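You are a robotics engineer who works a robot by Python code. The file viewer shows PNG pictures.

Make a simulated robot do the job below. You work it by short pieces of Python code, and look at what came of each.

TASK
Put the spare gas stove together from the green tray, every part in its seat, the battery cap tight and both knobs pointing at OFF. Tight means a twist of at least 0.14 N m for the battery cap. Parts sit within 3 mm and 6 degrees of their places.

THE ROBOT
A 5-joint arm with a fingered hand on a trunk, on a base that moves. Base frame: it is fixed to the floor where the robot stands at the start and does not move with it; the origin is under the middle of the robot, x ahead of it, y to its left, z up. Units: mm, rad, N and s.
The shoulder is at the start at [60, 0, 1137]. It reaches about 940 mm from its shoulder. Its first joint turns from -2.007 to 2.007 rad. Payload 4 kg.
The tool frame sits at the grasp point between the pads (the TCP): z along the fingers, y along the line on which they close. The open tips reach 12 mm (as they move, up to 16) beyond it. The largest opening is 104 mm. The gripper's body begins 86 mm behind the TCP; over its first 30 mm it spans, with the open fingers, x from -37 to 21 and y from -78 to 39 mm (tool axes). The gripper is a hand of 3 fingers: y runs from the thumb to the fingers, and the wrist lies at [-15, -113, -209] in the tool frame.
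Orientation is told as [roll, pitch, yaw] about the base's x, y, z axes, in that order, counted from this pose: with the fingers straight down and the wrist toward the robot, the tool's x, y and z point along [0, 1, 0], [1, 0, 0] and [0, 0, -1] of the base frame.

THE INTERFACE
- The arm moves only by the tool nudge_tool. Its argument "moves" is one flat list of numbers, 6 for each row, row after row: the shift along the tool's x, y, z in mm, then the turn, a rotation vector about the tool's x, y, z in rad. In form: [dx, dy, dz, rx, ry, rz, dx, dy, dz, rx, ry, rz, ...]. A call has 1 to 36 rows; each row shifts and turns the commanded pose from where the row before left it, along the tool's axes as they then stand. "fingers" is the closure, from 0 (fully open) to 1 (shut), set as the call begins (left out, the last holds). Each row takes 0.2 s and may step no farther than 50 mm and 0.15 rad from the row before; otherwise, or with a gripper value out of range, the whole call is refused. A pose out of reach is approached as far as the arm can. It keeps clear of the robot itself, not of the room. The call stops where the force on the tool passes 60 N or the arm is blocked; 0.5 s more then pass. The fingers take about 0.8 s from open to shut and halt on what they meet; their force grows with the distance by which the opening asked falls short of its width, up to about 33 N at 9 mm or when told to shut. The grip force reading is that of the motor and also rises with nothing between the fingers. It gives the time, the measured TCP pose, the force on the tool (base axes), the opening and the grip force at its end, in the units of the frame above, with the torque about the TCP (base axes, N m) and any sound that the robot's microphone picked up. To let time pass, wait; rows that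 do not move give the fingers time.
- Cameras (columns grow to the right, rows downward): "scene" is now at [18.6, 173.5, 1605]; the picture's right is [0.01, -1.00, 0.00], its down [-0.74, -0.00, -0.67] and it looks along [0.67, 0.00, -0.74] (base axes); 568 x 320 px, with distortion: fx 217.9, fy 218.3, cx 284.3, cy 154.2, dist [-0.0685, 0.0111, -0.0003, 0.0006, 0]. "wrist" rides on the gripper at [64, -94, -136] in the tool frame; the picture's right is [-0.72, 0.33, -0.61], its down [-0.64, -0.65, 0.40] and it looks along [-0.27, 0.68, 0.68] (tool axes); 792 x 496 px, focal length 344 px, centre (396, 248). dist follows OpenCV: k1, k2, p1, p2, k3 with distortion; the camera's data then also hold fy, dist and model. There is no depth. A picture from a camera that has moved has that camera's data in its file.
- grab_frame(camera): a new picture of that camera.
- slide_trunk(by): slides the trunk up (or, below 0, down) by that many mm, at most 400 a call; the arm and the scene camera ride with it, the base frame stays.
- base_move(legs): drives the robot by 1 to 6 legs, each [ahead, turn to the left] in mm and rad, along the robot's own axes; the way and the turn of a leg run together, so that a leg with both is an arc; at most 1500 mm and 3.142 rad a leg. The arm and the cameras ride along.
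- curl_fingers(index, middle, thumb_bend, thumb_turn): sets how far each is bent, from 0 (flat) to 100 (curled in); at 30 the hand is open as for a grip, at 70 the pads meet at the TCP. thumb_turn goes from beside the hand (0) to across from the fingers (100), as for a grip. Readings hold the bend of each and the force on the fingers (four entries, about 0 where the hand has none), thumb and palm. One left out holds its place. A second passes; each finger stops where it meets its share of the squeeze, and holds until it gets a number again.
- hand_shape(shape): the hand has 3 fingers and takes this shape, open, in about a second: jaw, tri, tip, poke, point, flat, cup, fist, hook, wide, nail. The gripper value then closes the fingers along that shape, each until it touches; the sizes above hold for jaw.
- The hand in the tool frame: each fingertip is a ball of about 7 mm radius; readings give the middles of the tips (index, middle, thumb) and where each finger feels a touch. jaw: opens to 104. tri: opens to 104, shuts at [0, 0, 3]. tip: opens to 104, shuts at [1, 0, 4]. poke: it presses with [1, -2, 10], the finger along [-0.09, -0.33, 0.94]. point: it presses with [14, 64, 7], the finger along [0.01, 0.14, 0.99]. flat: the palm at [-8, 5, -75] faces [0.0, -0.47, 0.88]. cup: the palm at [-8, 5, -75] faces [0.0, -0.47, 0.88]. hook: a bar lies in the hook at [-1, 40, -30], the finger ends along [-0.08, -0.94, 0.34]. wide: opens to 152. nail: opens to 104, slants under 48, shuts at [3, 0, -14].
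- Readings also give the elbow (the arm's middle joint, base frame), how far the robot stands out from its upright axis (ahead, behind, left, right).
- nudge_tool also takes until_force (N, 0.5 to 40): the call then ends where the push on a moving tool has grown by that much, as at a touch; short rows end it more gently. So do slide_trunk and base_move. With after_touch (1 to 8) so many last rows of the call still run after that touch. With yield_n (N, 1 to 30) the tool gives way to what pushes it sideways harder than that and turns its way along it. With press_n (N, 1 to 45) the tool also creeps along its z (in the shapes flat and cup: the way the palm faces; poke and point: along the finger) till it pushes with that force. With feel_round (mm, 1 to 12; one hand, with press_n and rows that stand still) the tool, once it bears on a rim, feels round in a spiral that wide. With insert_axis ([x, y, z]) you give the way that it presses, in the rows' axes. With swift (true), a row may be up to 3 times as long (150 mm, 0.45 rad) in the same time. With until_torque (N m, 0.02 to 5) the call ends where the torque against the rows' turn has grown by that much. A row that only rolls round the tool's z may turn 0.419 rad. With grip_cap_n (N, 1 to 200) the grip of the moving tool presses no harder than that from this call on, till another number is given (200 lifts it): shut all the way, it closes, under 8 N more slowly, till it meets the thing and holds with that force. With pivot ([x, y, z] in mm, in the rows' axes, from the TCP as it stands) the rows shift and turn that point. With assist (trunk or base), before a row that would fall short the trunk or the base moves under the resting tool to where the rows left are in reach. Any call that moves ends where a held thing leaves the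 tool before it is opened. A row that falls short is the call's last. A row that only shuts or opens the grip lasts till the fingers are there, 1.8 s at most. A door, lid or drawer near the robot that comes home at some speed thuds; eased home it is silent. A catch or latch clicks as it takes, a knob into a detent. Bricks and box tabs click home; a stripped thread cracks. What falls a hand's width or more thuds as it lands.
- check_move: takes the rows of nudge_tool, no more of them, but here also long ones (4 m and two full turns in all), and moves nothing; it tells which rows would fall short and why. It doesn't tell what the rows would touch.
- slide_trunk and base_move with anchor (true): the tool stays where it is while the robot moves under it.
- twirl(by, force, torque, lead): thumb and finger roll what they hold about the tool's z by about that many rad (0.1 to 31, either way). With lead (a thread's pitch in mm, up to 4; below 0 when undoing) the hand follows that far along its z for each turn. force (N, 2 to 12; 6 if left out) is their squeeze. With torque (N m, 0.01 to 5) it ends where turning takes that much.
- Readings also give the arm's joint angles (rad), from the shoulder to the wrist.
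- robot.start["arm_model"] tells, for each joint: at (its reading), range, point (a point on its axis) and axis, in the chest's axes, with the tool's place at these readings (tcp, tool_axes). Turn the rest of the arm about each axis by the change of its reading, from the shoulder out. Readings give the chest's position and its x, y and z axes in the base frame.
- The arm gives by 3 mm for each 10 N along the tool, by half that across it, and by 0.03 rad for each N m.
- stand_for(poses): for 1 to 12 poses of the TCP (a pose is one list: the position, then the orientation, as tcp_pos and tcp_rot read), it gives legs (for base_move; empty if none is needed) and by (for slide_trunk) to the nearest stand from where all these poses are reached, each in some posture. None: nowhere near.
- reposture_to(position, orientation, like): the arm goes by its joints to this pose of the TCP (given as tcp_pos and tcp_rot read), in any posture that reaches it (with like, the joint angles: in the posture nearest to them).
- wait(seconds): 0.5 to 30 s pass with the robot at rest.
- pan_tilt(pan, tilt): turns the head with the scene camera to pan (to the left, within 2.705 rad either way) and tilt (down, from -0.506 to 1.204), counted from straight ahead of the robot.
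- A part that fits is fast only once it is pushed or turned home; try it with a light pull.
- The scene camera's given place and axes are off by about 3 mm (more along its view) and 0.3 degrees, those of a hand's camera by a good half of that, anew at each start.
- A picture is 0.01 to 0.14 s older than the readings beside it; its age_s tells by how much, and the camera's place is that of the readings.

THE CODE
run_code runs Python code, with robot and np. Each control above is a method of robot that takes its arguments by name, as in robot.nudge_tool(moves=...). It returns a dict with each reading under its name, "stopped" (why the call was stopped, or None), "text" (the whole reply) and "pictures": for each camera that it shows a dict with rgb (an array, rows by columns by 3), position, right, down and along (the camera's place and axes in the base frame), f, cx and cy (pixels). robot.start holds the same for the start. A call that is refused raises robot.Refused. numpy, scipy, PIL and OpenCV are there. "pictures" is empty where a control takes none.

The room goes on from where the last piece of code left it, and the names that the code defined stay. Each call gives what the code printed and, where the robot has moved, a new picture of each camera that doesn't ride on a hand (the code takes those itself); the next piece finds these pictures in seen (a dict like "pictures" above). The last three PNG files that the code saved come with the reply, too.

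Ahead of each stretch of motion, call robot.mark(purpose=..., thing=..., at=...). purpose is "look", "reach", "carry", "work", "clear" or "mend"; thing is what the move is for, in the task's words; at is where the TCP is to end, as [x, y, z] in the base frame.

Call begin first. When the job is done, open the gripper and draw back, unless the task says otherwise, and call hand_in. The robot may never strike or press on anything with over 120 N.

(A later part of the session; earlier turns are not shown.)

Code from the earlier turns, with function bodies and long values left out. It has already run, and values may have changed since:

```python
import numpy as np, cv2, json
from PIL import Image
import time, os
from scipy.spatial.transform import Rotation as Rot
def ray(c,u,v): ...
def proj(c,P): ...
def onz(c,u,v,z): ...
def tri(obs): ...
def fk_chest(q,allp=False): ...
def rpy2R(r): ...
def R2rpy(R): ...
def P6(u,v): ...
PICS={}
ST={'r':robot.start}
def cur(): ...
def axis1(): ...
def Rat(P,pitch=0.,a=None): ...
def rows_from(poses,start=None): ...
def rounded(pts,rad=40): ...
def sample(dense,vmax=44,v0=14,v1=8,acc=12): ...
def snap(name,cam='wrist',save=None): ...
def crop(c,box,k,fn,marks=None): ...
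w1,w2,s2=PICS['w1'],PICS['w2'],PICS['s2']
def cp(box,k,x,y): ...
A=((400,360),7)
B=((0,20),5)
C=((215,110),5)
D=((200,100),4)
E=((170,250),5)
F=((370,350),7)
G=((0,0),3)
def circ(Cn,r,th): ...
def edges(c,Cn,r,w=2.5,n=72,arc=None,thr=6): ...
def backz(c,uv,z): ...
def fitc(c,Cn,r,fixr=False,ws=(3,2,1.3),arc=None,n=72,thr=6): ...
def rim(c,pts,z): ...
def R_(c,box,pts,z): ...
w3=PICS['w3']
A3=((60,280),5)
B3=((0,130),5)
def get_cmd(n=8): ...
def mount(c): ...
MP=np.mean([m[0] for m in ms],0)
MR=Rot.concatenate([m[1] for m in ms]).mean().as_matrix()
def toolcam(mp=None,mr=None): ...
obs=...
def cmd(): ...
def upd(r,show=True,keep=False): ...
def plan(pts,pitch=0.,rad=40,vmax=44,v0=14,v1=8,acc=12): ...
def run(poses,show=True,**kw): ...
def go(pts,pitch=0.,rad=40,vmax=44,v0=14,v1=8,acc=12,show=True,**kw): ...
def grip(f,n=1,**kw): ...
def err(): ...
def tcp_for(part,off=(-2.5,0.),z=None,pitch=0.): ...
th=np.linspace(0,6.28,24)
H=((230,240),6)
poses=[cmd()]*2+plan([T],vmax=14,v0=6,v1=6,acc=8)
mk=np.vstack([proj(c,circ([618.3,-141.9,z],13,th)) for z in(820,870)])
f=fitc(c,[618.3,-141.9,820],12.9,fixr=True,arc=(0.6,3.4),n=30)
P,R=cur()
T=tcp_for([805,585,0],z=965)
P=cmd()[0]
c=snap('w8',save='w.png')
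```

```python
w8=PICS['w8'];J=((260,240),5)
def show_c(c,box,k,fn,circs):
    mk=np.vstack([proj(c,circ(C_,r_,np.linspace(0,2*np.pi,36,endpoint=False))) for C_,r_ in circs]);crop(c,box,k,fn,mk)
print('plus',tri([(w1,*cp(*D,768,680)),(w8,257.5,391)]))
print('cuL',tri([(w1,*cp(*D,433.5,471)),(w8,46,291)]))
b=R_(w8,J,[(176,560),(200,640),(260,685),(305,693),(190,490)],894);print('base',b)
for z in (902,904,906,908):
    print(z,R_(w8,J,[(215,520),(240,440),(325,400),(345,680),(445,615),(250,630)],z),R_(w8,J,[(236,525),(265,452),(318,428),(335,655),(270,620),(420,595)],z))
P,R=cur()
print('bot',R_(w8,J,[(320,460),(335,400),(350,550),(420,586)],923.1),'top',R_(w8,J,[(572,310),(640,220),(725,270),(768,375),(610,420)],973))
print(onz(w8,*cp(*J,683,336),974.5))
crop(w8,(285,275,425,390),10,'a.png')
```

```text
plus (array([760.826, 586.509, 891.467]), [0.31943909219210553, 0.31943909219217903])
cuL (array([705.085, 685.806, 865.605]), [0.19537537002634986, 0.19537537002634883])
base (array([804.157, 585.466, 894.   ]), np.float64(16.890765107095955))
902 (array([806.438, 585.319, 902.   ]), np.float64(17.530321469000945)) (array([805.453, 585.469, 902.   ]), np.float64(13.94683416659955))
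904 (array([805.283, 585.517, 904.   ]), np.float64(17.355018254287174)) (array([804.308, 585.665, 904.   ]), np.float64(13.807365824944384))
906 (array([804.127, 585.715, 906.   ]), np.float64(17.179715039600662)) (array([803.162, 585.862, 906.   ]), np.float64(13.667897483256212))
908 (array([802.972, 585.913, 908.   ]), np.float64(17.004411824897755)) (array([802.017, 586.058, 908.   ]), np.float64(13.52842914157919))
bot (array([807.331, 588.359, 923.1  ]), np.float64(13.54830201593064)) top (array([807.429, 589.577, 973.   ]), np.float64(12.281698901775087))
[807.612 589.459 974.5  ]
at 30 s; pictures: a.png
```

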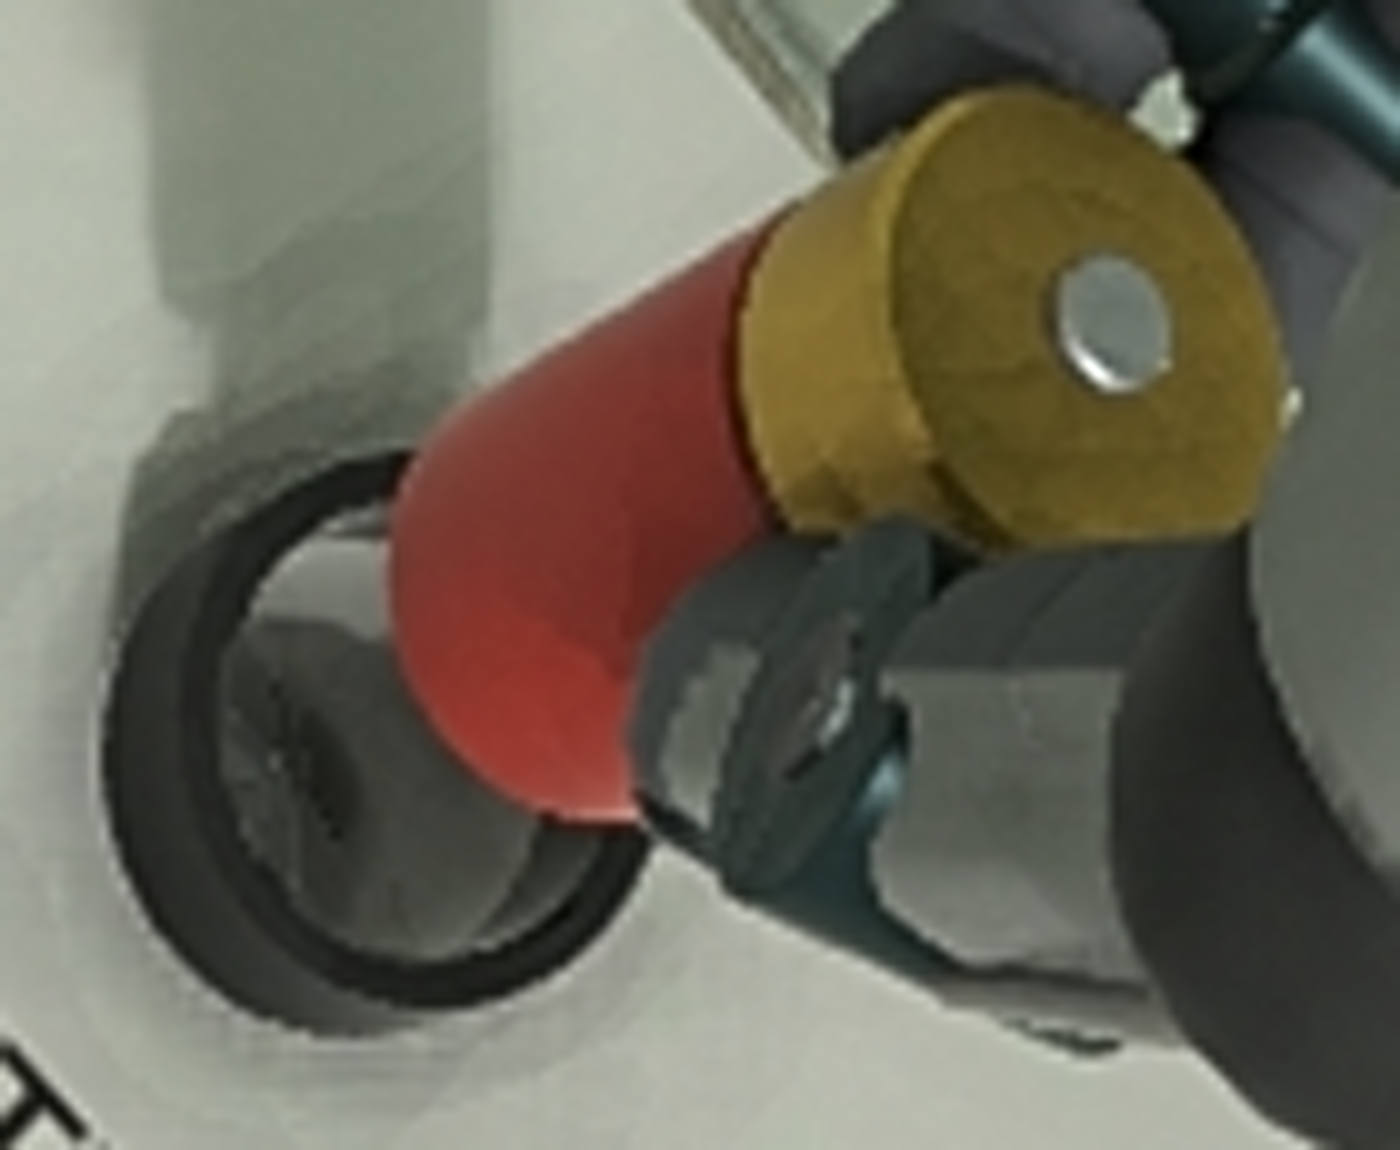

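```python
for n in ['w1','w2','w3','w4','w5','w6','w7','w8']:
    m=mount(PICS[n]);print(n,m[0]-MP,(Rot.from_matrix(MR).inv()*m[1]).as_rotvec()*1000,PICS[n]['rd']['chest position'])
from scipy.sparse import lil_matrix
CIRC={}   # name -> [x,y,z,r]
PTS={}    # name -> [x,y,z]
COBS={}   # (view,name) -> edge px
POBS={}   # (view,name) -> px
VP={}     # view -> 6 correction
CAL=np.zeros(7)
def camof(n,vp=None,cal=None):
    c=PICS[n];P,R=c['tcp'];vp=VP.get(n,np.zeros(6)) if vp is None else vp;cal=CAL if cal is None else cal
    R2=Rot.from_rotvec(vp[3:]/1000).as_matrix()@R;P2=P+vp[:3]
    Rc=R2@MR@Rot.from_rotvec(cal[3:6]/1000).as_matrix()
    return dict(rgb=c['rgb'],position=P2+R2@(MP+cal[:3]),right=Rc[:,0],down=Rc[:,1],along=Rc[:,2],f=344.2+cal[6],cx=395.5,cy=247.5,tcp=(P2,R2))
def addc(n,name,C0=None,r0=None,arc=None,ws=(3,2,1.3),fixr=False,thr=6,nn=48,q=False):
    c=camof(n)
    if C0 is None: C0,r0=CIRC[name][:3],CIRC[name][3]
    C1,r1,e,res=fitc(c,C0,r0,fixr=fixr,arc=arc,ws=ws,n=nn,thr=thr)
    if not q: print(n,name,C1,round(r1,2),len(e),round(res,2))
    COBS[(n,name)]=e
    if name not in CIRC: CIRC[name]=np.r_[C1,r1]
    return C1,r1
def addp(n,name,uv):
    POBS[(n,name)]=np.array(uv,float)
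def cres(c,e,q):
    Q=backz(c,e,q[2])[:,:2];d=Q-q[:2];L=np.linalg.norm(d,axis=1)
    p=proj(c,np.c_[q[:2]+d/L[:,None]*q[3],np.full(len(L),q[2])]);t=proj(c,np.c_[q[:2]+d/L[:,None]*q[3]+np.c_[-d[:,1],d[:,0]]/L[:,None]*0.01,np.full(len(L),q[2])])-p
    t/=np.linalg.norm(t,axis=1)[:,None];dd=e-p
    return dd[:,0]*t[:,1]-dd[:,1]*t[:,0]
TIES=[]  # ('z',a,b) or ('xy',a,b)
def BA(verbose=True,sp=0.6,sr=0.8,fixcal=False):
    global CAL
    views=sorted({k[0] for k in COBS}|{k[0] for k in POBS})
    for nm in {k[1] for k in POBS}:
        ob=[(camof(k[0]),*v) for k,v in POBS.items() if k[1]==nm]
        if nm not in PTS: PTS[nm]=tri(ob)[0]
    idx={'cal':slice(0,7)};x0=list(CAL)
    for v in views: idx['v'+v]=slice(len(x0),len(x0)+6);x0+=list(VP.get(v,np.zeros(6)))
    for n in CIRC: idx['o'+n]=slice(len(x0),len(x0)+4);x0+=list(CIRC[n])
    for n in PTS: idx['o'+n]=slice(len(x0),len(x0)+3);x0+=list(PTS[n])
    x0=np.array(x0,float);cal0=CAL.copy()
    def blocks(x):
        cal=x[:7];out=[]
        out.append((['cal'],(cal-cal0)/0.01 if fixcal else cal/np.array([1.7,1.7,1.7,3,3,3,0.3])))
        cs={v:camof(v,x[idx['v'+v]],cal) for v in views}
        for v in views: out.append((['v'+v],x[idx['v'+v]]/np.array([sp]*3+[sr]*3)))
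        for (v,n),e in COBS.items(): out.append((['cal','v'+v,'o'+n],cres(cs[v],e,x[idx['o'+n]])/(0.3*np.sqrt(max(1,len(e)/10)))))
        for (v,n),uv in POBS.items(): out.append((['cal','v'+v,'o'+n],(proj(cs[v],x[idx['o'+n]][:3])[0]-uv)/0.4))
        for n in CIRC: out.append((['o'+n],(x[idx['o'+n]][2:3]-x0[idx['o'+n]][2:3])/10))
        for k,a,b in TIES:
            d=x[idx['o'+a]][:3]-x[idx['o'+b]][:3];out.append((['o'+a,'o'+b],(d[2:] if k=='z' else d[:2])/0.1))
        tc=toolcam(MP+cal[:3],MR@Rot.from_rotvec(cal[3:6]/1000).as_matrix());tc.update(cx=395.5,cy=247.5)
        out.append((['cal'],np.concatenate([(proj(tc,t)[0]-uv)/3 for t,uv in FOBS])))
        return out
    bl=blocks(x0);m=sum(len(b[1]) for b in bl);S=lil_matrix((m,len(x0)),dtype=int);i=0
    for ks,r_ in bl:
        for k in ks:S[i:i+len(r_),idx[k]]=1
        i+=len(r_)
    from scipy.optimize._numdiff import approx_derivative,group_columns
    S=S.tocsr();g=group_columns(S);f=lambda x:np.concatenate([b[1] for b in blocks(x)]);x=x0.copy()
    for it in range(6):
        r0=f(x);Jm=approx_derivative(f,x,method='2-point',abs_step=1e-3,f0=r0,sparsity=(S,g)).toarray();w_=1/np.sqrt(np.maximum(1,np.abs(r0)/2))
        Jw=Jm*w_[:,None];Hs=Jw.T@Jw+1e-6*np.eye(len(x));dx=-np.linalg.solve(Hs,Jw.T@(r0*w_));x+=dx
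        if np.abs(dx).max()<0.02:break
    sd=np.sqrt(np.diag(np.linalg.inv(Hs)))
    CAL=x[:7].copy()
    for v in views:VP[v]=x[idx['v'+v]].copy()
    for n in CIRC:CIRC[n]=x[idx['o'+n]].copy()
    for n in PTS:PTS[n]=x[idx['o'+n]].copy()
    print('cal',CAL,sd[:7],'rms',np.sqrt(np.mean(f(x)**2)))
    if verbose:
        for v in views:
            if verbose is True or v in verbose:print(v,VP[v])
        for n in list(CIRC)+list(PTS):
            if verbose is True or n in verbose:print(n,x[idx['o'+n]],sd[idx['o'+n]][:3])
    for ks,r_ in blocks(x):
        if len(ks)==3 and np.sqrt(np.mean(r_**2))>1.6: print('  poor',ks[1:],np.round(np.sqrt(np.mean(r_**2)),1))
FOBS=obs
for n in ('w3','w4'):
    addc(n,'crown2h',[765,-69,838],11.8);addc(n,'t2',[630,-68.3,862],6.45,ws=(2,1.2));addc(n,'t1',[621.6,-14.9,862],6.45,ws=(2,1.2))
print('body2',R_(w3,B3,[(11,385),(175,287),(350,397),(195,493)],862),R_(w3,B3,[(140,159),(450,265),(545,410),(400,600),(150,648)],862))
print('drip2',R_(w2,C,[(843,600),(915,522),(1020,818),(900,740)],821))
Image.fromarray(w6['rgb'] if 'w6' in dir() else PICS['w6']['rgb']).save('a.png')
```

```text
w1 [0.561 0.157 1.669] [-1.281 -0.105 -0.392] [194.6, 298.1, 1136.0]
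w2 [ 0.391 -0.184 -0.294] [ 1.165 -0.604  1.16 ] [194.3, 297.8, 1136.0]
w3 [-0.537  0.574 -0.197] [-0.421  0.798 -0.334] [195.6, 295.2, 1137.5]
w4 [-1.533 -0.439  0.286] [ 0.634 -2.346  0.369] [195.7, 295.2, 1137.5]
w5 [-1.457 -0.374  0.186] [ 0.585 -2.657  0.263] [195.7, 295.2, 1137.5]
w6 [-1.883 -0.066 -0.59 ] [-2.085 -0.669 -1.414] [195.7, 295.2, 1137.5]
w7 [-1.822 -0.146 -0.59 ] [-2.107 -0.509 -1.807] [195.7, 295.3, 1137.5]
w8 [-1.06  -0.105 -0.106] [ 1.125 -1.361 -0.76 ] [195.7, 295.5, 1137.5]
w3 crown2h [765.322 -68.739 838.   ] 11.79 46 0.08
w3 t2 [630.927 -67.904 862.   ] 5.9 45 0.1
w3 t1 [621.906 -14.676 862.   ] 5.94 43 0.1
w4 crown2h [765.955 -69.009 838.   ] 11.8 46 0.07
w4 t2 [630.274 -68.029 862.   ] 6.48 47 0.03
w4 t1 [621.75  -14.521 862.   ] 6.25 35 0.16
body2 (array([736.311,   2.203, 862.   ]), np.float64(10.665953913667526)) (array([735.564,   2.534, 862.   ]), np.float64(24.96213313165113))
drip2 (array([902.886, -19.393, 821.   ]), np.float64(53.4349288735102))
at 30 s; pictures: a.png
```

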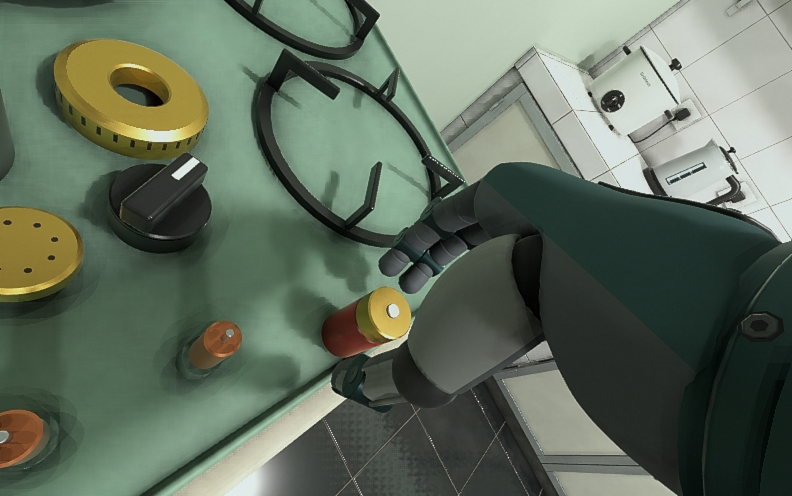

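```python
def blob(n,uv,rad=4,sign=-1):
    g=PICS[n]['rgb'].astype(float).mean(2)*sign;u,v=uv
    for _ in range(4):
        y,x=np.mgrid[int(v)-rad-1:int(v)+rad+3,int(u)-rad-1:int(u)+rad+3];m=(x-u)**2+(y-v)**2<=rad**2
        if x.min()<0 or y.max()>495 or y.min()<0: return None
        p=g[y,x];w_=np.clip(p-(p[m].max()+np.median(p[m]))/2,0,None)*m;u,v=(w_*x).sum()/w_.sum(),(w_*y).sum()/w_.sum()
    return np.array([u,v])
del COBS[('w3','t2')],COBS[('w4','t2')],COBS[('w3','t1')],COBS[('w4','t1')],CIRC['t1'],CIRC['t2']
dots=[(246,115),(333,118),(386,165),(376,232),(307,283),(216,284),(158,233),(172,162)]
for i,d in enumerate(dots):
    uv=blob('w3',cp(*A3,*d),5);addp('w3',f'dot{i}',uv)
    X=onz(camof('w3'),*uv,831)
    for n in('w4','w6'):
        p=proj(camof(n),X)[0]
        if p[0]>8:
            b=blob(n,p,7)
            if b is not None:addp(n,f'dot{i}',b)
addp('w2','t2tip',blob('w2',cp(*F,634,566),3,1));addp('w3','t2tip',blob('w3',cp(*A3,963,519),4,1));addp('w4','t2tip',cp(*H,427,769))
addp('w2','t1tip',blob('w2',cp(*F,404,580),3,1));addp('w3','t1tip',blob('w3',cp(*A3,307,866),6,1))
addp('w2','nub0',blob('w2',cp(*F,825,551),4,1));addp('w3','nub0',blob('w3',cp(*A3,1380,301),7,1))
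addp('w1','plus',cp(*D,768,680));addp('w8','plus',blob('w8',(257.5,391),7))
addp('w1','sBR',cp(*A,1023,238));addp('w2','sBR',cp(*B,1029,251))
addc('w6','crown2h')
addc('w3','body2h',[736.3,2.2,862],10.7);addc('w4','body2h',ws=(6,3,1.5))
addc('w1','wellL',[694,725.5,893],74,ws=(5,3,1.5),thr=4,nn=90);addc('w8','wellL',ws=(6,3,1.5),thr=4,nn=90)
addc('w1','wellR',[763,413,893],75,ws=(3,2,1.5),arc=(-2.6,0.6),thr=4);addc('w2','wellR',ws=(6,3,1.5),thr=4,nn=90)
addc('w1','cuL',[704.5,685.5,866],8.6,ws=(2,1.2));addc('w8','cuL',ws=(4,2,1.2))
addc('w1','cuR',[773,372,866],8.6,ws=(2,1.2));addc('w2','cuR',ws=(5,2,1.2))
addc('w2','drip2h',[902.9,-19.4,821],53,arc=(1.0,3.6));addc('w3','drip2h',ws=(6,3,1.5))
TIES+= [('z','wellL','wellR'),('z','wellL','plus'),('z','wellL','sBR'),('z','cuL','cuR')]
BA()
```

```text
w6 crown2h [766.659 -68.038 838.   ] 11.8 47 0.05
w3 body2h [736.057   3.097 862.   ] 10.61 44 0.02
w4 body2h [735.933   3.305 862.   ] 10.63 25 0.03
w1 wellL [697.773 726.968 893.   ] 75.53 89 0.12
w8 wellL [696.606 728.677 893.   ] 75.82 40 0.05
w1 wellR [765.486 410.264 893.   ] 75.13 38 0.1
w2 wellR [766.085 413.006 893.   ] 75.21 41 0.05
w1 cuL [706.624 685.32  866.   ] 8.34 48 0.1
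w8 cuL [705.262 687.064 866.   ] 8.2 48 0.02
w1 cuR [774.462 369.389 866.   ] 8.32 48 0.07
w2 cuR [774.844 371.882 866.   ] 8.19 48 0.06
w2 drip2h [900.1  -19.21 821.  ] 53.18 48 0.1
w3 drip2h [902.368 -14.623 821.   ] 52.29 23 0.1
cal [-1.685 -1.241  1.067  3.526 -0.024  0.566 -0.075] [0.713 1.015 1.091 1.562 1.417 1.287 0.284] rms 1.1878933408748507
w1 [-0.083  0.413 -0.06   0.054 -0.098  0.038]
w2 [-0.147  0.003 -0.103 -0.044  0.072  0.291]
w3 [-0.675  0.666  0.111 -0.127 -0.102  0.094]
w4 [-0.532  0.521  1.468  0.225 -0.346  0.539]
w6 [ 6.236 -1.168 -5.148 -0.075  0.148 -0.794]
w8 [ 0.224 -0.436  0.058 -0.02  -0.016  0.025]
crown2h [757.965 -65.764 846.044  11.126] [1.495 1.211 2.024]
body2h [731.742   3.523 865.201  10.405] [1.308 1.054 1.912]
wellL [696.395 725.697 894.281  75.273] [1.347 1.028 1.539]
wellR [763.563 411.732 894.283  74.979] [1.281 0.929 1.538]
cuL [705.196 684.409 867.455   8.143] [1.312 0.95  1.576]
cuR [772.484 370.684 867.458   8.157] [1.267 0.901 1.577]
drip2h [893.101 -13.301 827.376  51.26 ] [1.466 1.272 1.647]
dot1 [689.635 -25.235 837.609] [1.12  1.029 2.361]
dot2 [686.622 -30.482 825.73 ] [1.119 1.04  2.548]
dot5 [673.036 -13.95  844.358] [1.359 1.011 4.099]
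t2tip [628.162 -64.575 878.169] [0.841 1.15  1.69 ]
t1tip [620.089 -13.548 877.963] [0.825 0.971 1.587]
nub0 [ 636.641 -115.827  876.905] [0.903 1.594 2.085]
plus [759.939 585.336 894.282] [1.359 0.872 1.542]
dot0 [694.946 -18.899 825.517] [1.157 1.024 2.463]
dot7 [685.208 -11.836 845.929] [1.389 1.013 3.418]
dot3 [677.976 -28.054 832.225] [1.052 1.025 2.439]
dot4 [674.576 -21.757 833.871] [1.026 1.008 2.404]
sBR [921.063 323.075 894.273] [1.708 1.156 1.543]
dot6 [678.526 -10.239 845.737] [1.361 1.004 3.695]
  poor ['vw4', 'odot0'] 8.9
  poor ['vw6', 'odot0'] 5.3
  poor ['vw4', 'odot1'] 3.8
  poor ['vw6', 'odot1'] 11.0
  poor ['vw4', 'odot2'] 7.8
  poor ['vw6', 'odot2'] 6.7
  poor ['vw4', 'odot3'] 4.1
  poor ['vw3', 'odot4'] 3.3
at 30 s; pictures: none, as the robot has not moved
```

```python
VP.clear();CAL=np.zeros(7)
for k in list(POBS):
    if k[1].startswith('dot') and k[0]!='w3': del POBS[k]
for k in list(PTS):
    if k.startswith('dot'): del PTS[k]
def darkdots(n,box):
    x0,y0,x1,y1=box;g=PICS[n]['rgb'][y0:y1,x0:x1].astype(np.uint8);r_=g[...,0]
    bh=cv2.morphologyEx(r_,cv2.MORPH_BLACKHAT,cv2.getStructuringElement(cv2.MORPH_ELLIPSE,(13,13)))
    k,lab,st,ce=cv2.connectedComponentsWithStats((bh>45).astype(np.uint8))
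    return np.array([ce[i]+[x0,y0] for i in range(1,k) if 6<st[i,4]<70])
for n,box in(('w4',(60,240,165,325)),('w6',(0,205,80,295))):
    dd=darkdots(n,box);best=None
    for z in np.arange(824,850,0.5):
        p=proj(camof(n),[onz(camof('w3'),*POBS[('w3',f'dot{i}')],z) for i in range(8)]);D_=np.linalg.norm(p[:,None]-dd[None],axis=2)
        sc=np.minimum(D_.min(1),8).sum()
        if best is None or sc<best[0]:best=(sc,z,D_)
    print(n,best[:2],best[2].min(1))
    for i in range(8):
        if best[2][i].min()<6: addp(n,f'dot{i}',dd[best[2][i].argmin()])
CIRC['crown2h']=np.array([765.3,-68.7,838,11.8])
BA()
```

```text
w4 (np.float64(4.646451642342232), np.float64(841.5)) [0.573 0.579 0.278 0.119 0.36  0.826 1.005 0.908]
w6 (np.float64(33.43478218934614), np.float64(848.0)) [ 1.829  2.056  1.854  1.791  1.904 30.576 42.35  26.557]
cal [-1.819 -1.199  0.98   4.311 -0.121  0.583 -0.063] [0.71  1.013 1.09  1.549 1.412 1.284 0.284] rms 0.3080685516820467
w1 [-0.111  0.314 -0.05  -0.03  -0.107  0.044]
w2 [-0.099  0.193 -0.201  0.056 -0.016  0.227]
w3 [-0.351  0.251 -0.187 -0.11  -0.171 -0.174]
w4 [ 0.229 -0.004  0.176  0.083 -0.059  0.184]
w6 [ 0.095 -0.383  0.168 -0.003 -0.072 -0.049]
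w8 [ 0.238 -0.37   0.084 -0.015 -0.007 -0.002]
crown2h [760.366 -67.175 842.816  11.512] [1.459 1.208 1.908]
body2h [733.138   3.015 863.255  10.515] [1.27  1.052 1.797]
wellL [696.503 725.789 894.462  75.295] [1.345 1.028 1.538]
wellR [763.716 411.95  894.461  75.016] [1.277 0.927 1.536]
cuL [705.34  684.497 867.635   8.143] [1.309 0.95  1.574]
cuR [772.671 370.869 867.64    8.157] [1.263 0.899 1.575]
drip2h [894.341 -13.799 826.639  51.455] [1.451 1.274 1.636]
t2tip [628.83  -65.359 876.915] [0.821 1.146 1.67 ]
t1tip [620.481 -14.14  877.13 ] [0.809 0.967 1.575]
nub0 [ 637.147 -116.902  875.857] [0.884 1.595 2.077]
plus [760.106 585.446 894.463] [1.355 0.871 1.54 ]
sBR [921.3   323.331 894.455] [1.702 1.154 1.541]
dot1 [687.544 -24.972 846.127] [1.077 1.024 2.114]
dot2 [681.566 -28.537 846.391] [1.046 1.027 2.137]
dot5 [673.378 -14.524 844.489] [1.341 1.01  3.979]
dot0 [689.049 -18.256 846.373] [1.078 1.015 2.089]
dot7 [685.48  -12.416 846.255] [1.362 1.011 3.279]
dot3 [674.946 -27.05  846.269] [1.005 1.017 2.153]
dot4 [671.419 -21.145 845.986] [0.979 1.002 2.146]
dot6 [678.873 -10.821 845.828] [1.338 1.002 3.563]
at 30 s; pictures: none, as the robot has not moved
```

```python
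def tcam():
    tc=toolcam(MP+CAL[:3],MR@Rot.from_rotvec(CAL[3:6]/1000).as_matrix());tc.update(cx=395.5,cy=247.5,f=344.2+CAL[6]);return tc
def tool(n,X):
    P,R=camof(n)['tcp'];return R.T@(np.array(X)-P)
c6=camof('w6');c3=camof('w3');c8=camof('w8')
K_=((285,275),10)
for z in(818,820,822,824,826):
    a=fitc(c6,R_(c6,J,[(308,465),(330,390),(340,550),(410,586)],z)[0],13,arc=(0.7,3.6),n=40)
    b=fitc(c3,R_(c3,A3,[(1120,380),(1145,445),(1205,474),(1150,315)],z)[0],13,arc=(0.7,3.6),n=40)
    print('bottom',z,a[0],round(a[1],2),b[0],round(b[1],2))
for z in(868,870,872,874,876):
    a=fitc(c6,R_(c6,J,[(630,230),(757,380),(680,495),(720,280)],z)[0],13,arc=(-2.8,0.3),n=40)
    b=fitc(c3,R_(c3,A3,[(1362,200),(1461,310),(1375,422)],z)[0],13,arc=(-2.8,0.3),n=40)
    print('top',z,a[0],round(a[1],2),b[0],round(b[1],2),tool('w8',onz(c8,*cp(*J,683,336),z+103.1+1.5)))
for n in('w6',):
    for z in(872,874,876):print('nub',onz(c6,*cp(*J,668,354),z),onz(c3,*POBS[('w3','nub0')],z))
print(fitc(c8,[805,585.5,894.5],17,arc=(1.3,4.3),n=40)[:2])
for z in (904,906,908): print(fitc(c8,R_(c8,J,[(236,525),(265,452),(318,428),(335,655),(270,620),(420,595)],z)[0],13.8,n=60,ws=(1.5,1.2))[:2])
for z in (921,923,925,927): print(fitc(c8,R_(c8,J,[(320,460),(335,400),(350,550),(420,586)],z)[0],13,arc=(1.6,4.3),n=40)[:2])
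```

```text
bottom 818 [ 618.487 -143.602  818.   ] 13.91 [ 637.962 -121.641  818.   ] 13.5
bottom 820 [ 618.393 -142.318  820.   ] 13.76 [ 637.853 -120.677  820.   ] 13.39
bottom 822 [ 618.299 -141.033  822.   ] 13.61 [ 637.744 -119.714  822.   ] 13.28
bottom 824 [ 618.206 -139.749  824.   ] 13.45 [ 637.635 -118.751  824.   ] 13.17
bottom 826 [ 618.112 -138.464  826.   ] 13.3 [ 637.526 -117.788  826.   ] 13.06
top 868 [ 617.456 -141.027  868.   ] 14.11 [ 637.586 -120.627  868.   ] 12.47 [-2.687  4.17  -6.298]
top 870 [ 617.341 -139.286  870.   ] 13.9 [ 637.452 -119.422  870.   ] 12.34 [-1.672  2.622 -8.304]
top 872 [ 617.224 -137.545  872.   ] 13.68 [ 637.318 -118.216  872.   ] 12.21 [ -0.657   1.074 -10.311]
top 874 [ 617.109 -135.804  874.   ] 13.47 [ 637.184 -117.011  874.   ] 12.08 [  0.358  -0.474 -12.318]
top 876 [ 616.993 -134.061  876.   ] 13.25 [ 637.05  -115.805  876.   ] 11.95 [  1.373  -2.022 -14.325]
nub [ 617.887 -140.31   872.   ] [ 637.377 -119.256  872.   ]
nub [ 617.762 -138.526  874.   ] [ 637.242 -118.04   874.   ]
nub [ 617.637 -136.743  876.   ] [ 637.108 -116.823  876.   ]
(array([804.144, 584.192, 894.5  ]), np.float64(17.103395174386552))
(array([804.33, 584.14, 904.  ]), np.float64(14.11105109339609))
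(array([803.176, 584.337, 906.   ]), np.float64(13.968665494680335))
(array([802.001, 584.539, 908.   ]), np.float64(13.815465940111133))
(array([807.9  , 586.871, 921.   ]), np.float64(13.242623897511834))
(array([806.597, 587.057, 923.   ]), np.float64(13.097131457176392))
(array([805.844, 587.381, 925.   ]), np.float64(13.441356745678624))
(array([804.531, 587.565, 927.   ]), np.float64(13.286551474213438))
at 30 s; pictures: none, as the robot has not moved
```

```python
def rel(d): return cmd()[0]+np.array(d,float)
P=rel([-1.1,-3.2,-17])
go([rel([-1.1,-3.2,-9]),P],rad=5,vmax=10,v0=6,v1=4,acc=4)
c=snap('w9');c9=camof('w9');crop(c,(285,275,425,390),8,'a.png')
zb=cur()[0][2]-39.7
print(zb,fitc(c9,[804.2,584.2,zb],13.1,arc=(1.8,4.3),n=40,fixr=True)[:2],fitc(c9,[804.2,584.2,894.5],17,arc=(1.3,4.3),n=40)[:2],err())
```

```text
t 30.8 pos [803.1, 583.0, 947.4] rot [-0.003, 0.0, 0.449] F [-0.3, 0.2, 0.3] T [0.01, 0.01, -0.03] gap 18.6 gf 14.9 ff [10.3, 4.4, 0.1, 0.0, 13.4, 0.0] stop None
  extra {'touch': [[4.4, 12.2, 3.7], [-9.4, 9.3, 3.0], [0.2, -12.8, 3.0]], "joints allow a turn about the tool's z of": [0.0, 0.0]}
907.6999999999999 (array([802.459, 583.673, 907.7  ]), 13.1) (array([803.977, 582.487, 894.5  ]), np.float64(16.953640742595358)) [ 0.293 -1.048 -0.6  ]
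at 31 s; pictures: scene, a.png
```

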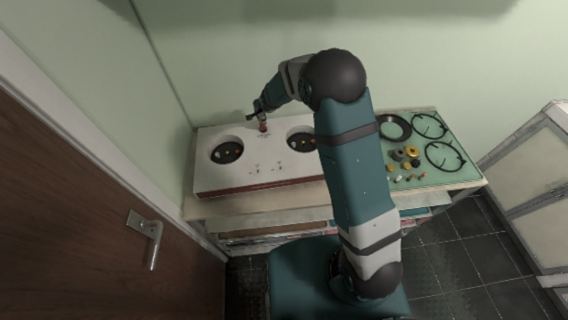

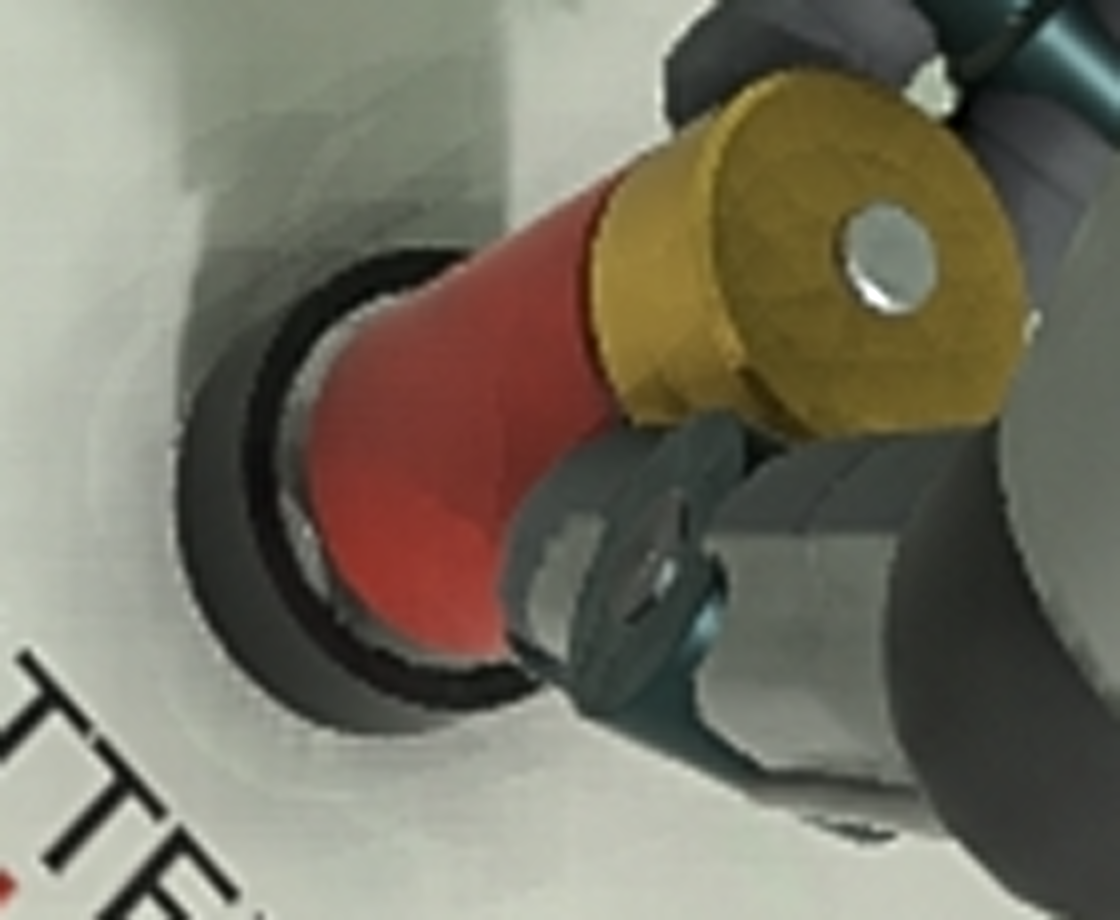

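```python
P=cmd()[0]
go([[P[0],P[1]+0.2,918.5]],vmax=5,v0=3,v1=3,acc=2,until_force=4)
c=snap('w10');crop(c,(285,275,425,390),8,'a.png');print(ST['r']['text'])
```

```text
t 32.5 pos [802.6, 585.3, 917.1] rot [0.0, -0.005, 0.45] F [2.7, 0.1, 0.3] T [0.04, -0.06, 0.01] gap 18.5 gf 14.9 ff [10.9, 6.3, 0.0, 0.0, 12.9, 0.1] stop None
  extra {'touch': [[3.5, 12.4, 4.1], [-8.6, 10.2, 4.2], [0.0, -12.4, 2.1]], "joints allow a turn about the tool's z of": [0.0, 0.0]}
time: 32.5
tcp_pos: [802.6, 585.3, 917.1]
tcp_rot: [0.0, -0.005, 0.45]
contact_force: [2.7, 0.1, 0.3]
wrist_torque: [0.04, -0.06, 0.01]
finger_gap: 18.5
grasp_force: 14.9
shape: jaw
bend: [63.0, 65.0, 62.0, 100.0]
finger forces: [10.9, 6.3, 0.0, 0.0, 12.9, 0.1]
fingertips: [[5.4, 15.7, 3.9], [-11.7, 13.7, 2.6], [0.4, -17.4, 3.5]]
touch: [[3.5, 12.4, 4.1], [-8.6, 10.2, 4.2], [0.0, -12.4, 2.1]]
joint angles: [-0.305, 0.689, 0.0, 1.756, 0.0, 0.045, -0.002]
elbow: [473.6, 408.9, 1376.7]
joints allow a turn about the tool's z of: [0.0, 0.0]
trunk travel left (down, up): [-650.0, 340.0]
robot x, y, heading: [193.8, 299.5, 0.143]
stands out: [699.0, 286.0, 326.0, 326.0]
chest position: [196.0, 295.4, 1137.5]
chest axes: [[0.99, 0.1413, -0.0003], [-0.1413, 0.99, -0.0001], [0.0003, 0.0001, 1.0]]
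head pan, tilt: [-0.099, 0.949]
at 33 s; pictures: scene, a.png
```

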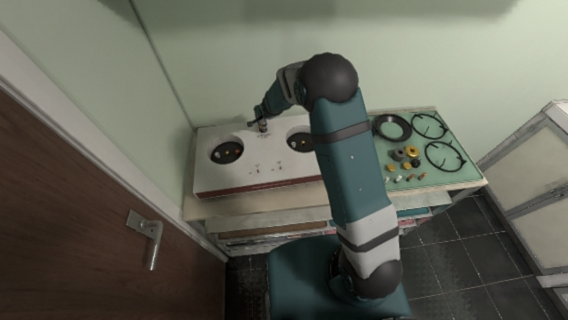

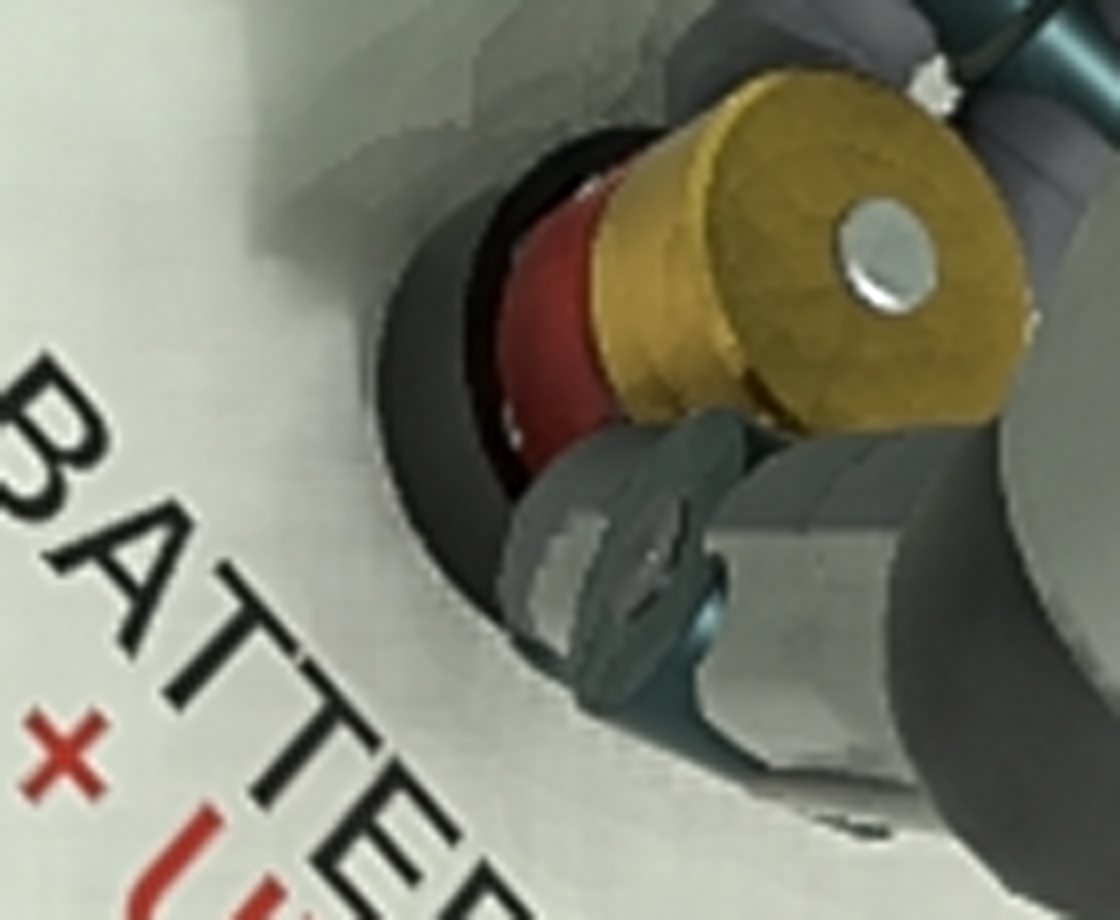

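```python
robot.mark(purpose="clear",thing="battery",at=[803,585,960])
upd(robot.hand_shape(shape='tip'));print(ST['r']['fingertips'],ST['r']['bend'])
c=snap('w11',save='w.png');crop(c,(285,275,425,390),8,'a.png')
c2=camof('w2')
for n_,z in(('top',845),('top',848),('top',851)): print(fitc(c2,R_(c2,E,[(600,645),(697,533),(791,640),(692,754)],z)[0],20.5,ws=(1.5,1.2))[:2])
for z in(820,823): print(fitc(c2,R_(c2,E,[(546,670),(580,740),(640,765),(560,610)],z)[0],21,arc=(1.2,3.6),ws=(1.5,1.2))[:2])
```

```text
t 33.4 pos [799.5, 585.4, 919.7] rot [0.001, -0.003, 0.45] F [0.0, 0.1, 0.6] T [-0.02, 0.02, -0.02] gap 97.4 gf 0.0 ff [0.0, 0.8, 0.0, 0.0, 0.0, 0.0] stop None
  extra {'touch': [None, [-4.0, 1.9, -26.1], None]}
[[1.3, 56.7, 2.3], [-9.4, -4.3, -42.7], [0.6, -56.3, 2.9]] [31.0, 91.0, 34.0, 98.0]
(array([656.48 , 117.988, 845.   ]), np.float64(20.74051981625364))
(array([655.806, 119.303, 848.   ]), np.float64(20.559858063666237))
(array([655.132, 120.617, 851.   ]), np.float64(20.379613846266647))
(array([656.957, 118.379, 820.   ]), np.float64(21.939668362116656))
(array([656.325, 119.602, 823.   ]), np.float64(21.759434333574852))
at 33 s; pictures: scene, w.png, a.png
```

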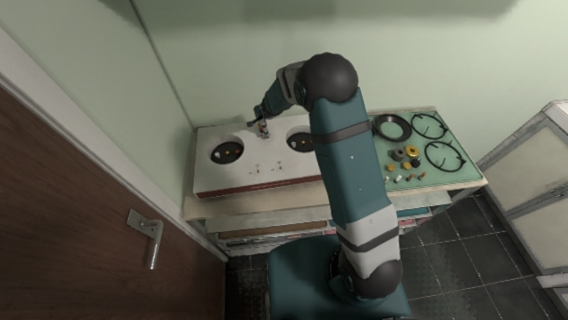

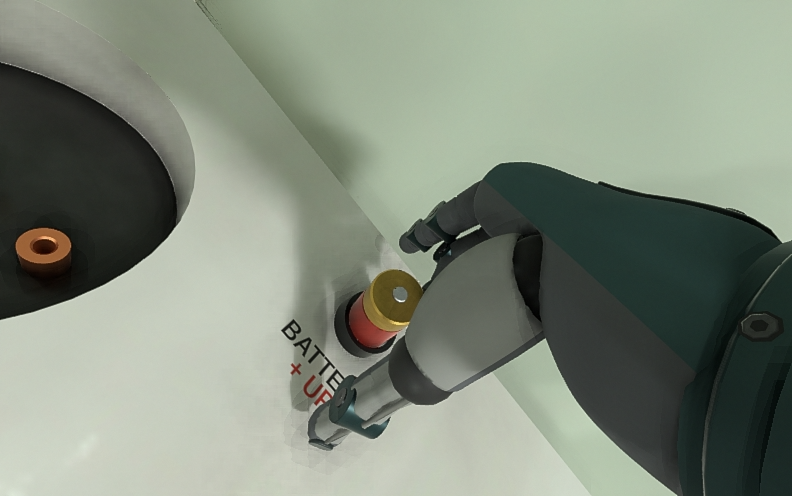

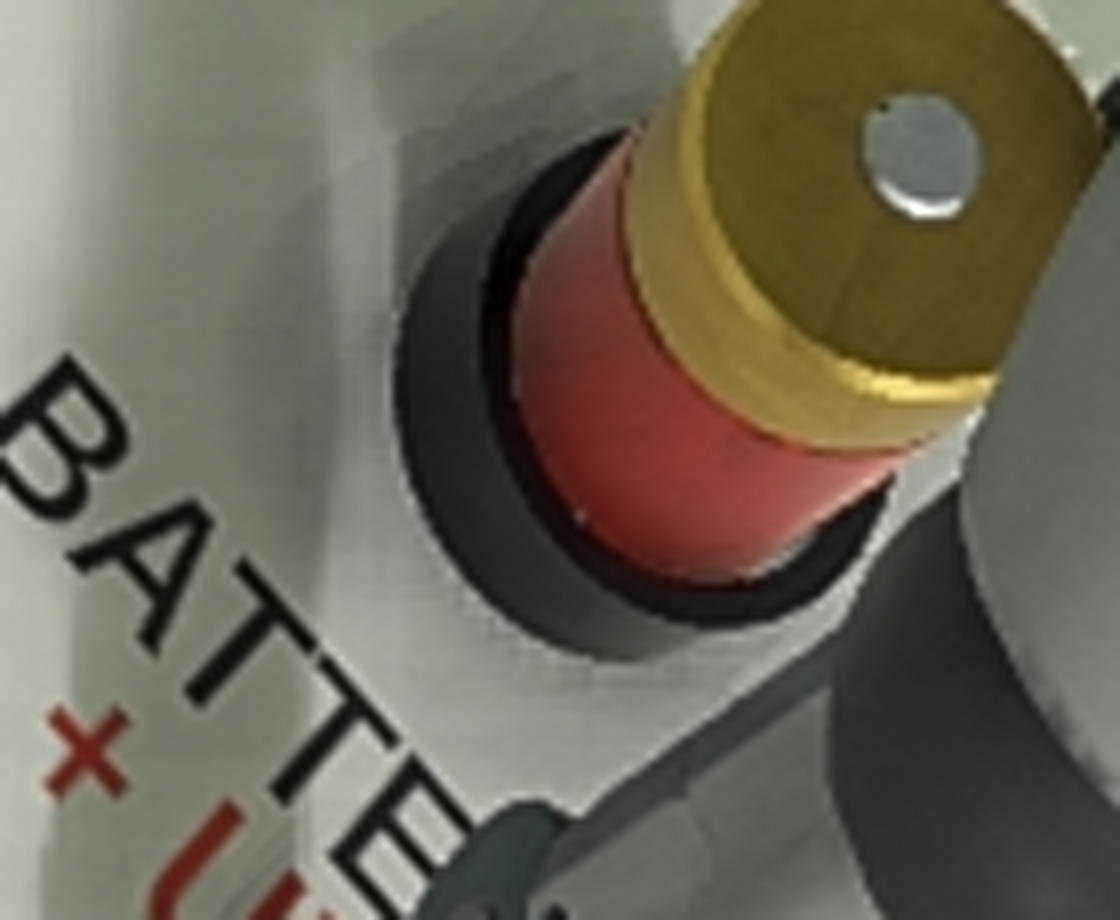

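```python
time.sleep(1.0)
o=robot.grab_frame(camera='wrist');print(o['text'])
c=snap('w12',save='w.png');crop(c,(315,245,465,380),8,'a.png')
c11=camof('w11')
for z in (925,930,935,940,945): print(z,R_(c11,K_ if False else ((285,275),8),[(708,130),(760,290),(900,372),(1050,50),(760,0)],z))
print(fitc(c11,[804,584,894.5],17,arc=(1.3,4.3),n=40)[:2])
print(get_cmd())
```

```text
taken
925 (array([811.477, 589.074, 925.   ]), np.float64(15.88502311575166))
930 (array([806.648, 589.494, 930.   ]), np.float64(15.272174658336825))
935 (array([801.818, 589.913, 935.   ]), np.float64(14.659326200912984))
940 (array([796.988, 590.333, 940.   ]), np.float64(14.046477743468602))
945 (array([792.159, 590.753, 945.   ]), np.float64(13.43362928602903))
(array([802.808, 583.9  , 894.5  ]), np.float64(17.02558375741555))
(array([801.876, 584.384, 919.424]), array([[-0.434,  0.901,  0.   ],
       [ 0.901,  0.434, -0.   ],
       [-0.   ,  0.   , -1.   ]]))
at 34 s; pictures: scene, w.png, a.png
```

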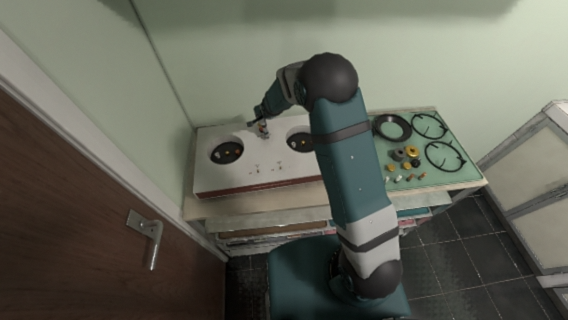

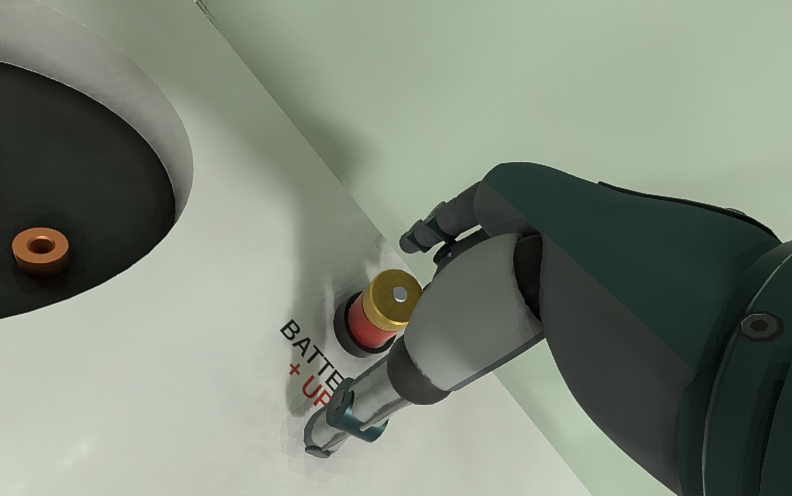

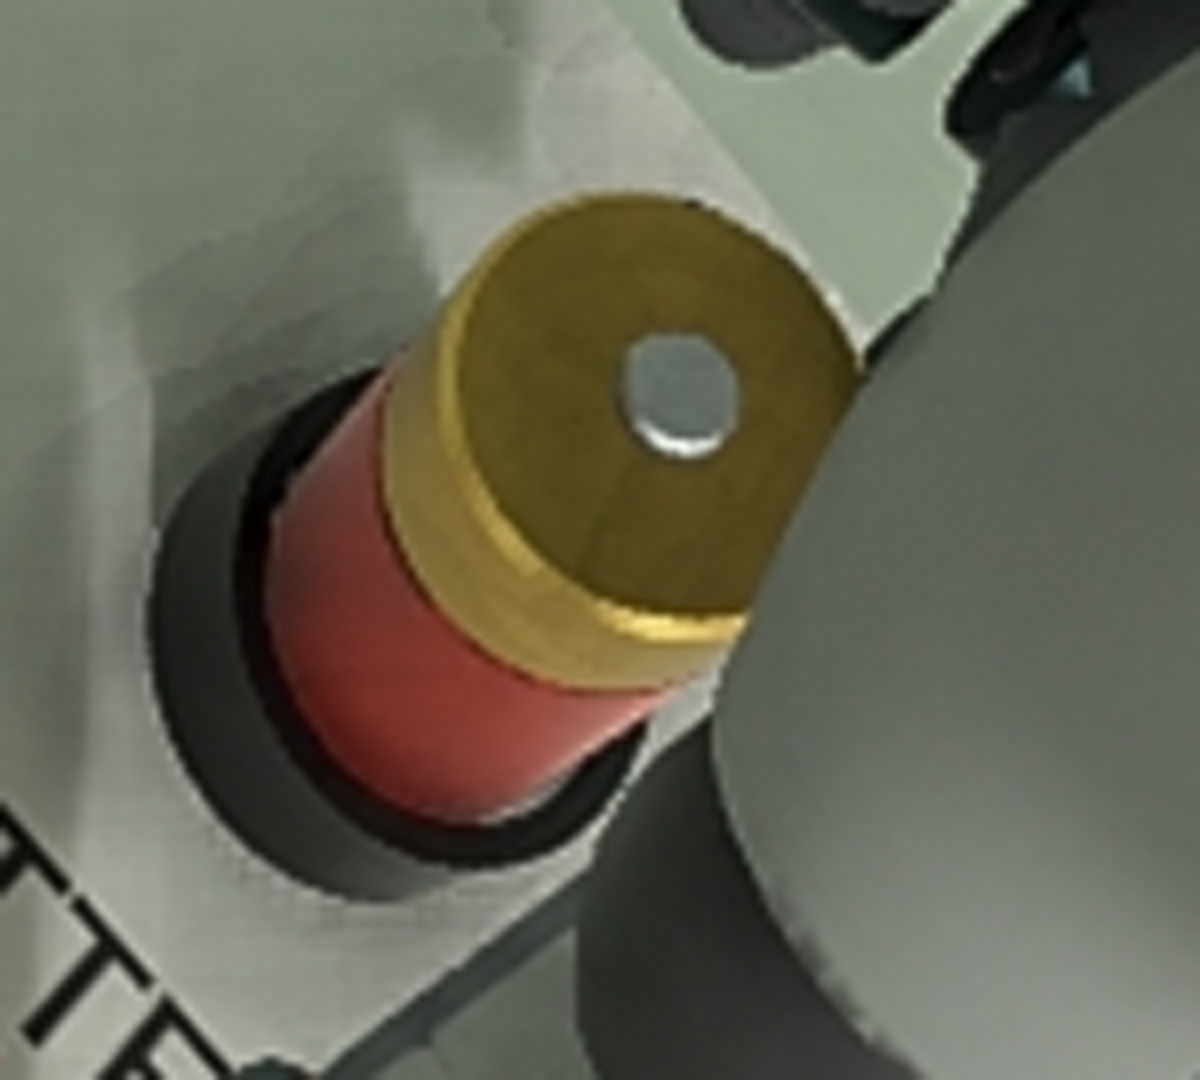

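```python
robot.mark(purpose="mend",thing="battery",at=[815,575,928])
go([rel([13,-9,8])],vmax=5,v0=3,v1=4,acc=2)
c=snap('w13',save='w.png');crop(c,(270,260,440,400),7,'a.png')
```

```text
t 34.9 pos [815.5, 575.7, 926.4] rot [-0.004, 0.0, 0.43] F [-0.3, 0.3, 0.2] T [-0.01, 0.04, -0.05] gap 101.0 gf 0.0 ff [0.0, 0.1, 0.0, 0.1, 0.0, 0.0] stop None
  extra {"joints allow a turn about the tool's z of": [0.0, 0.0]}
at 35 s; pictures: scene, w.png, a.png
```

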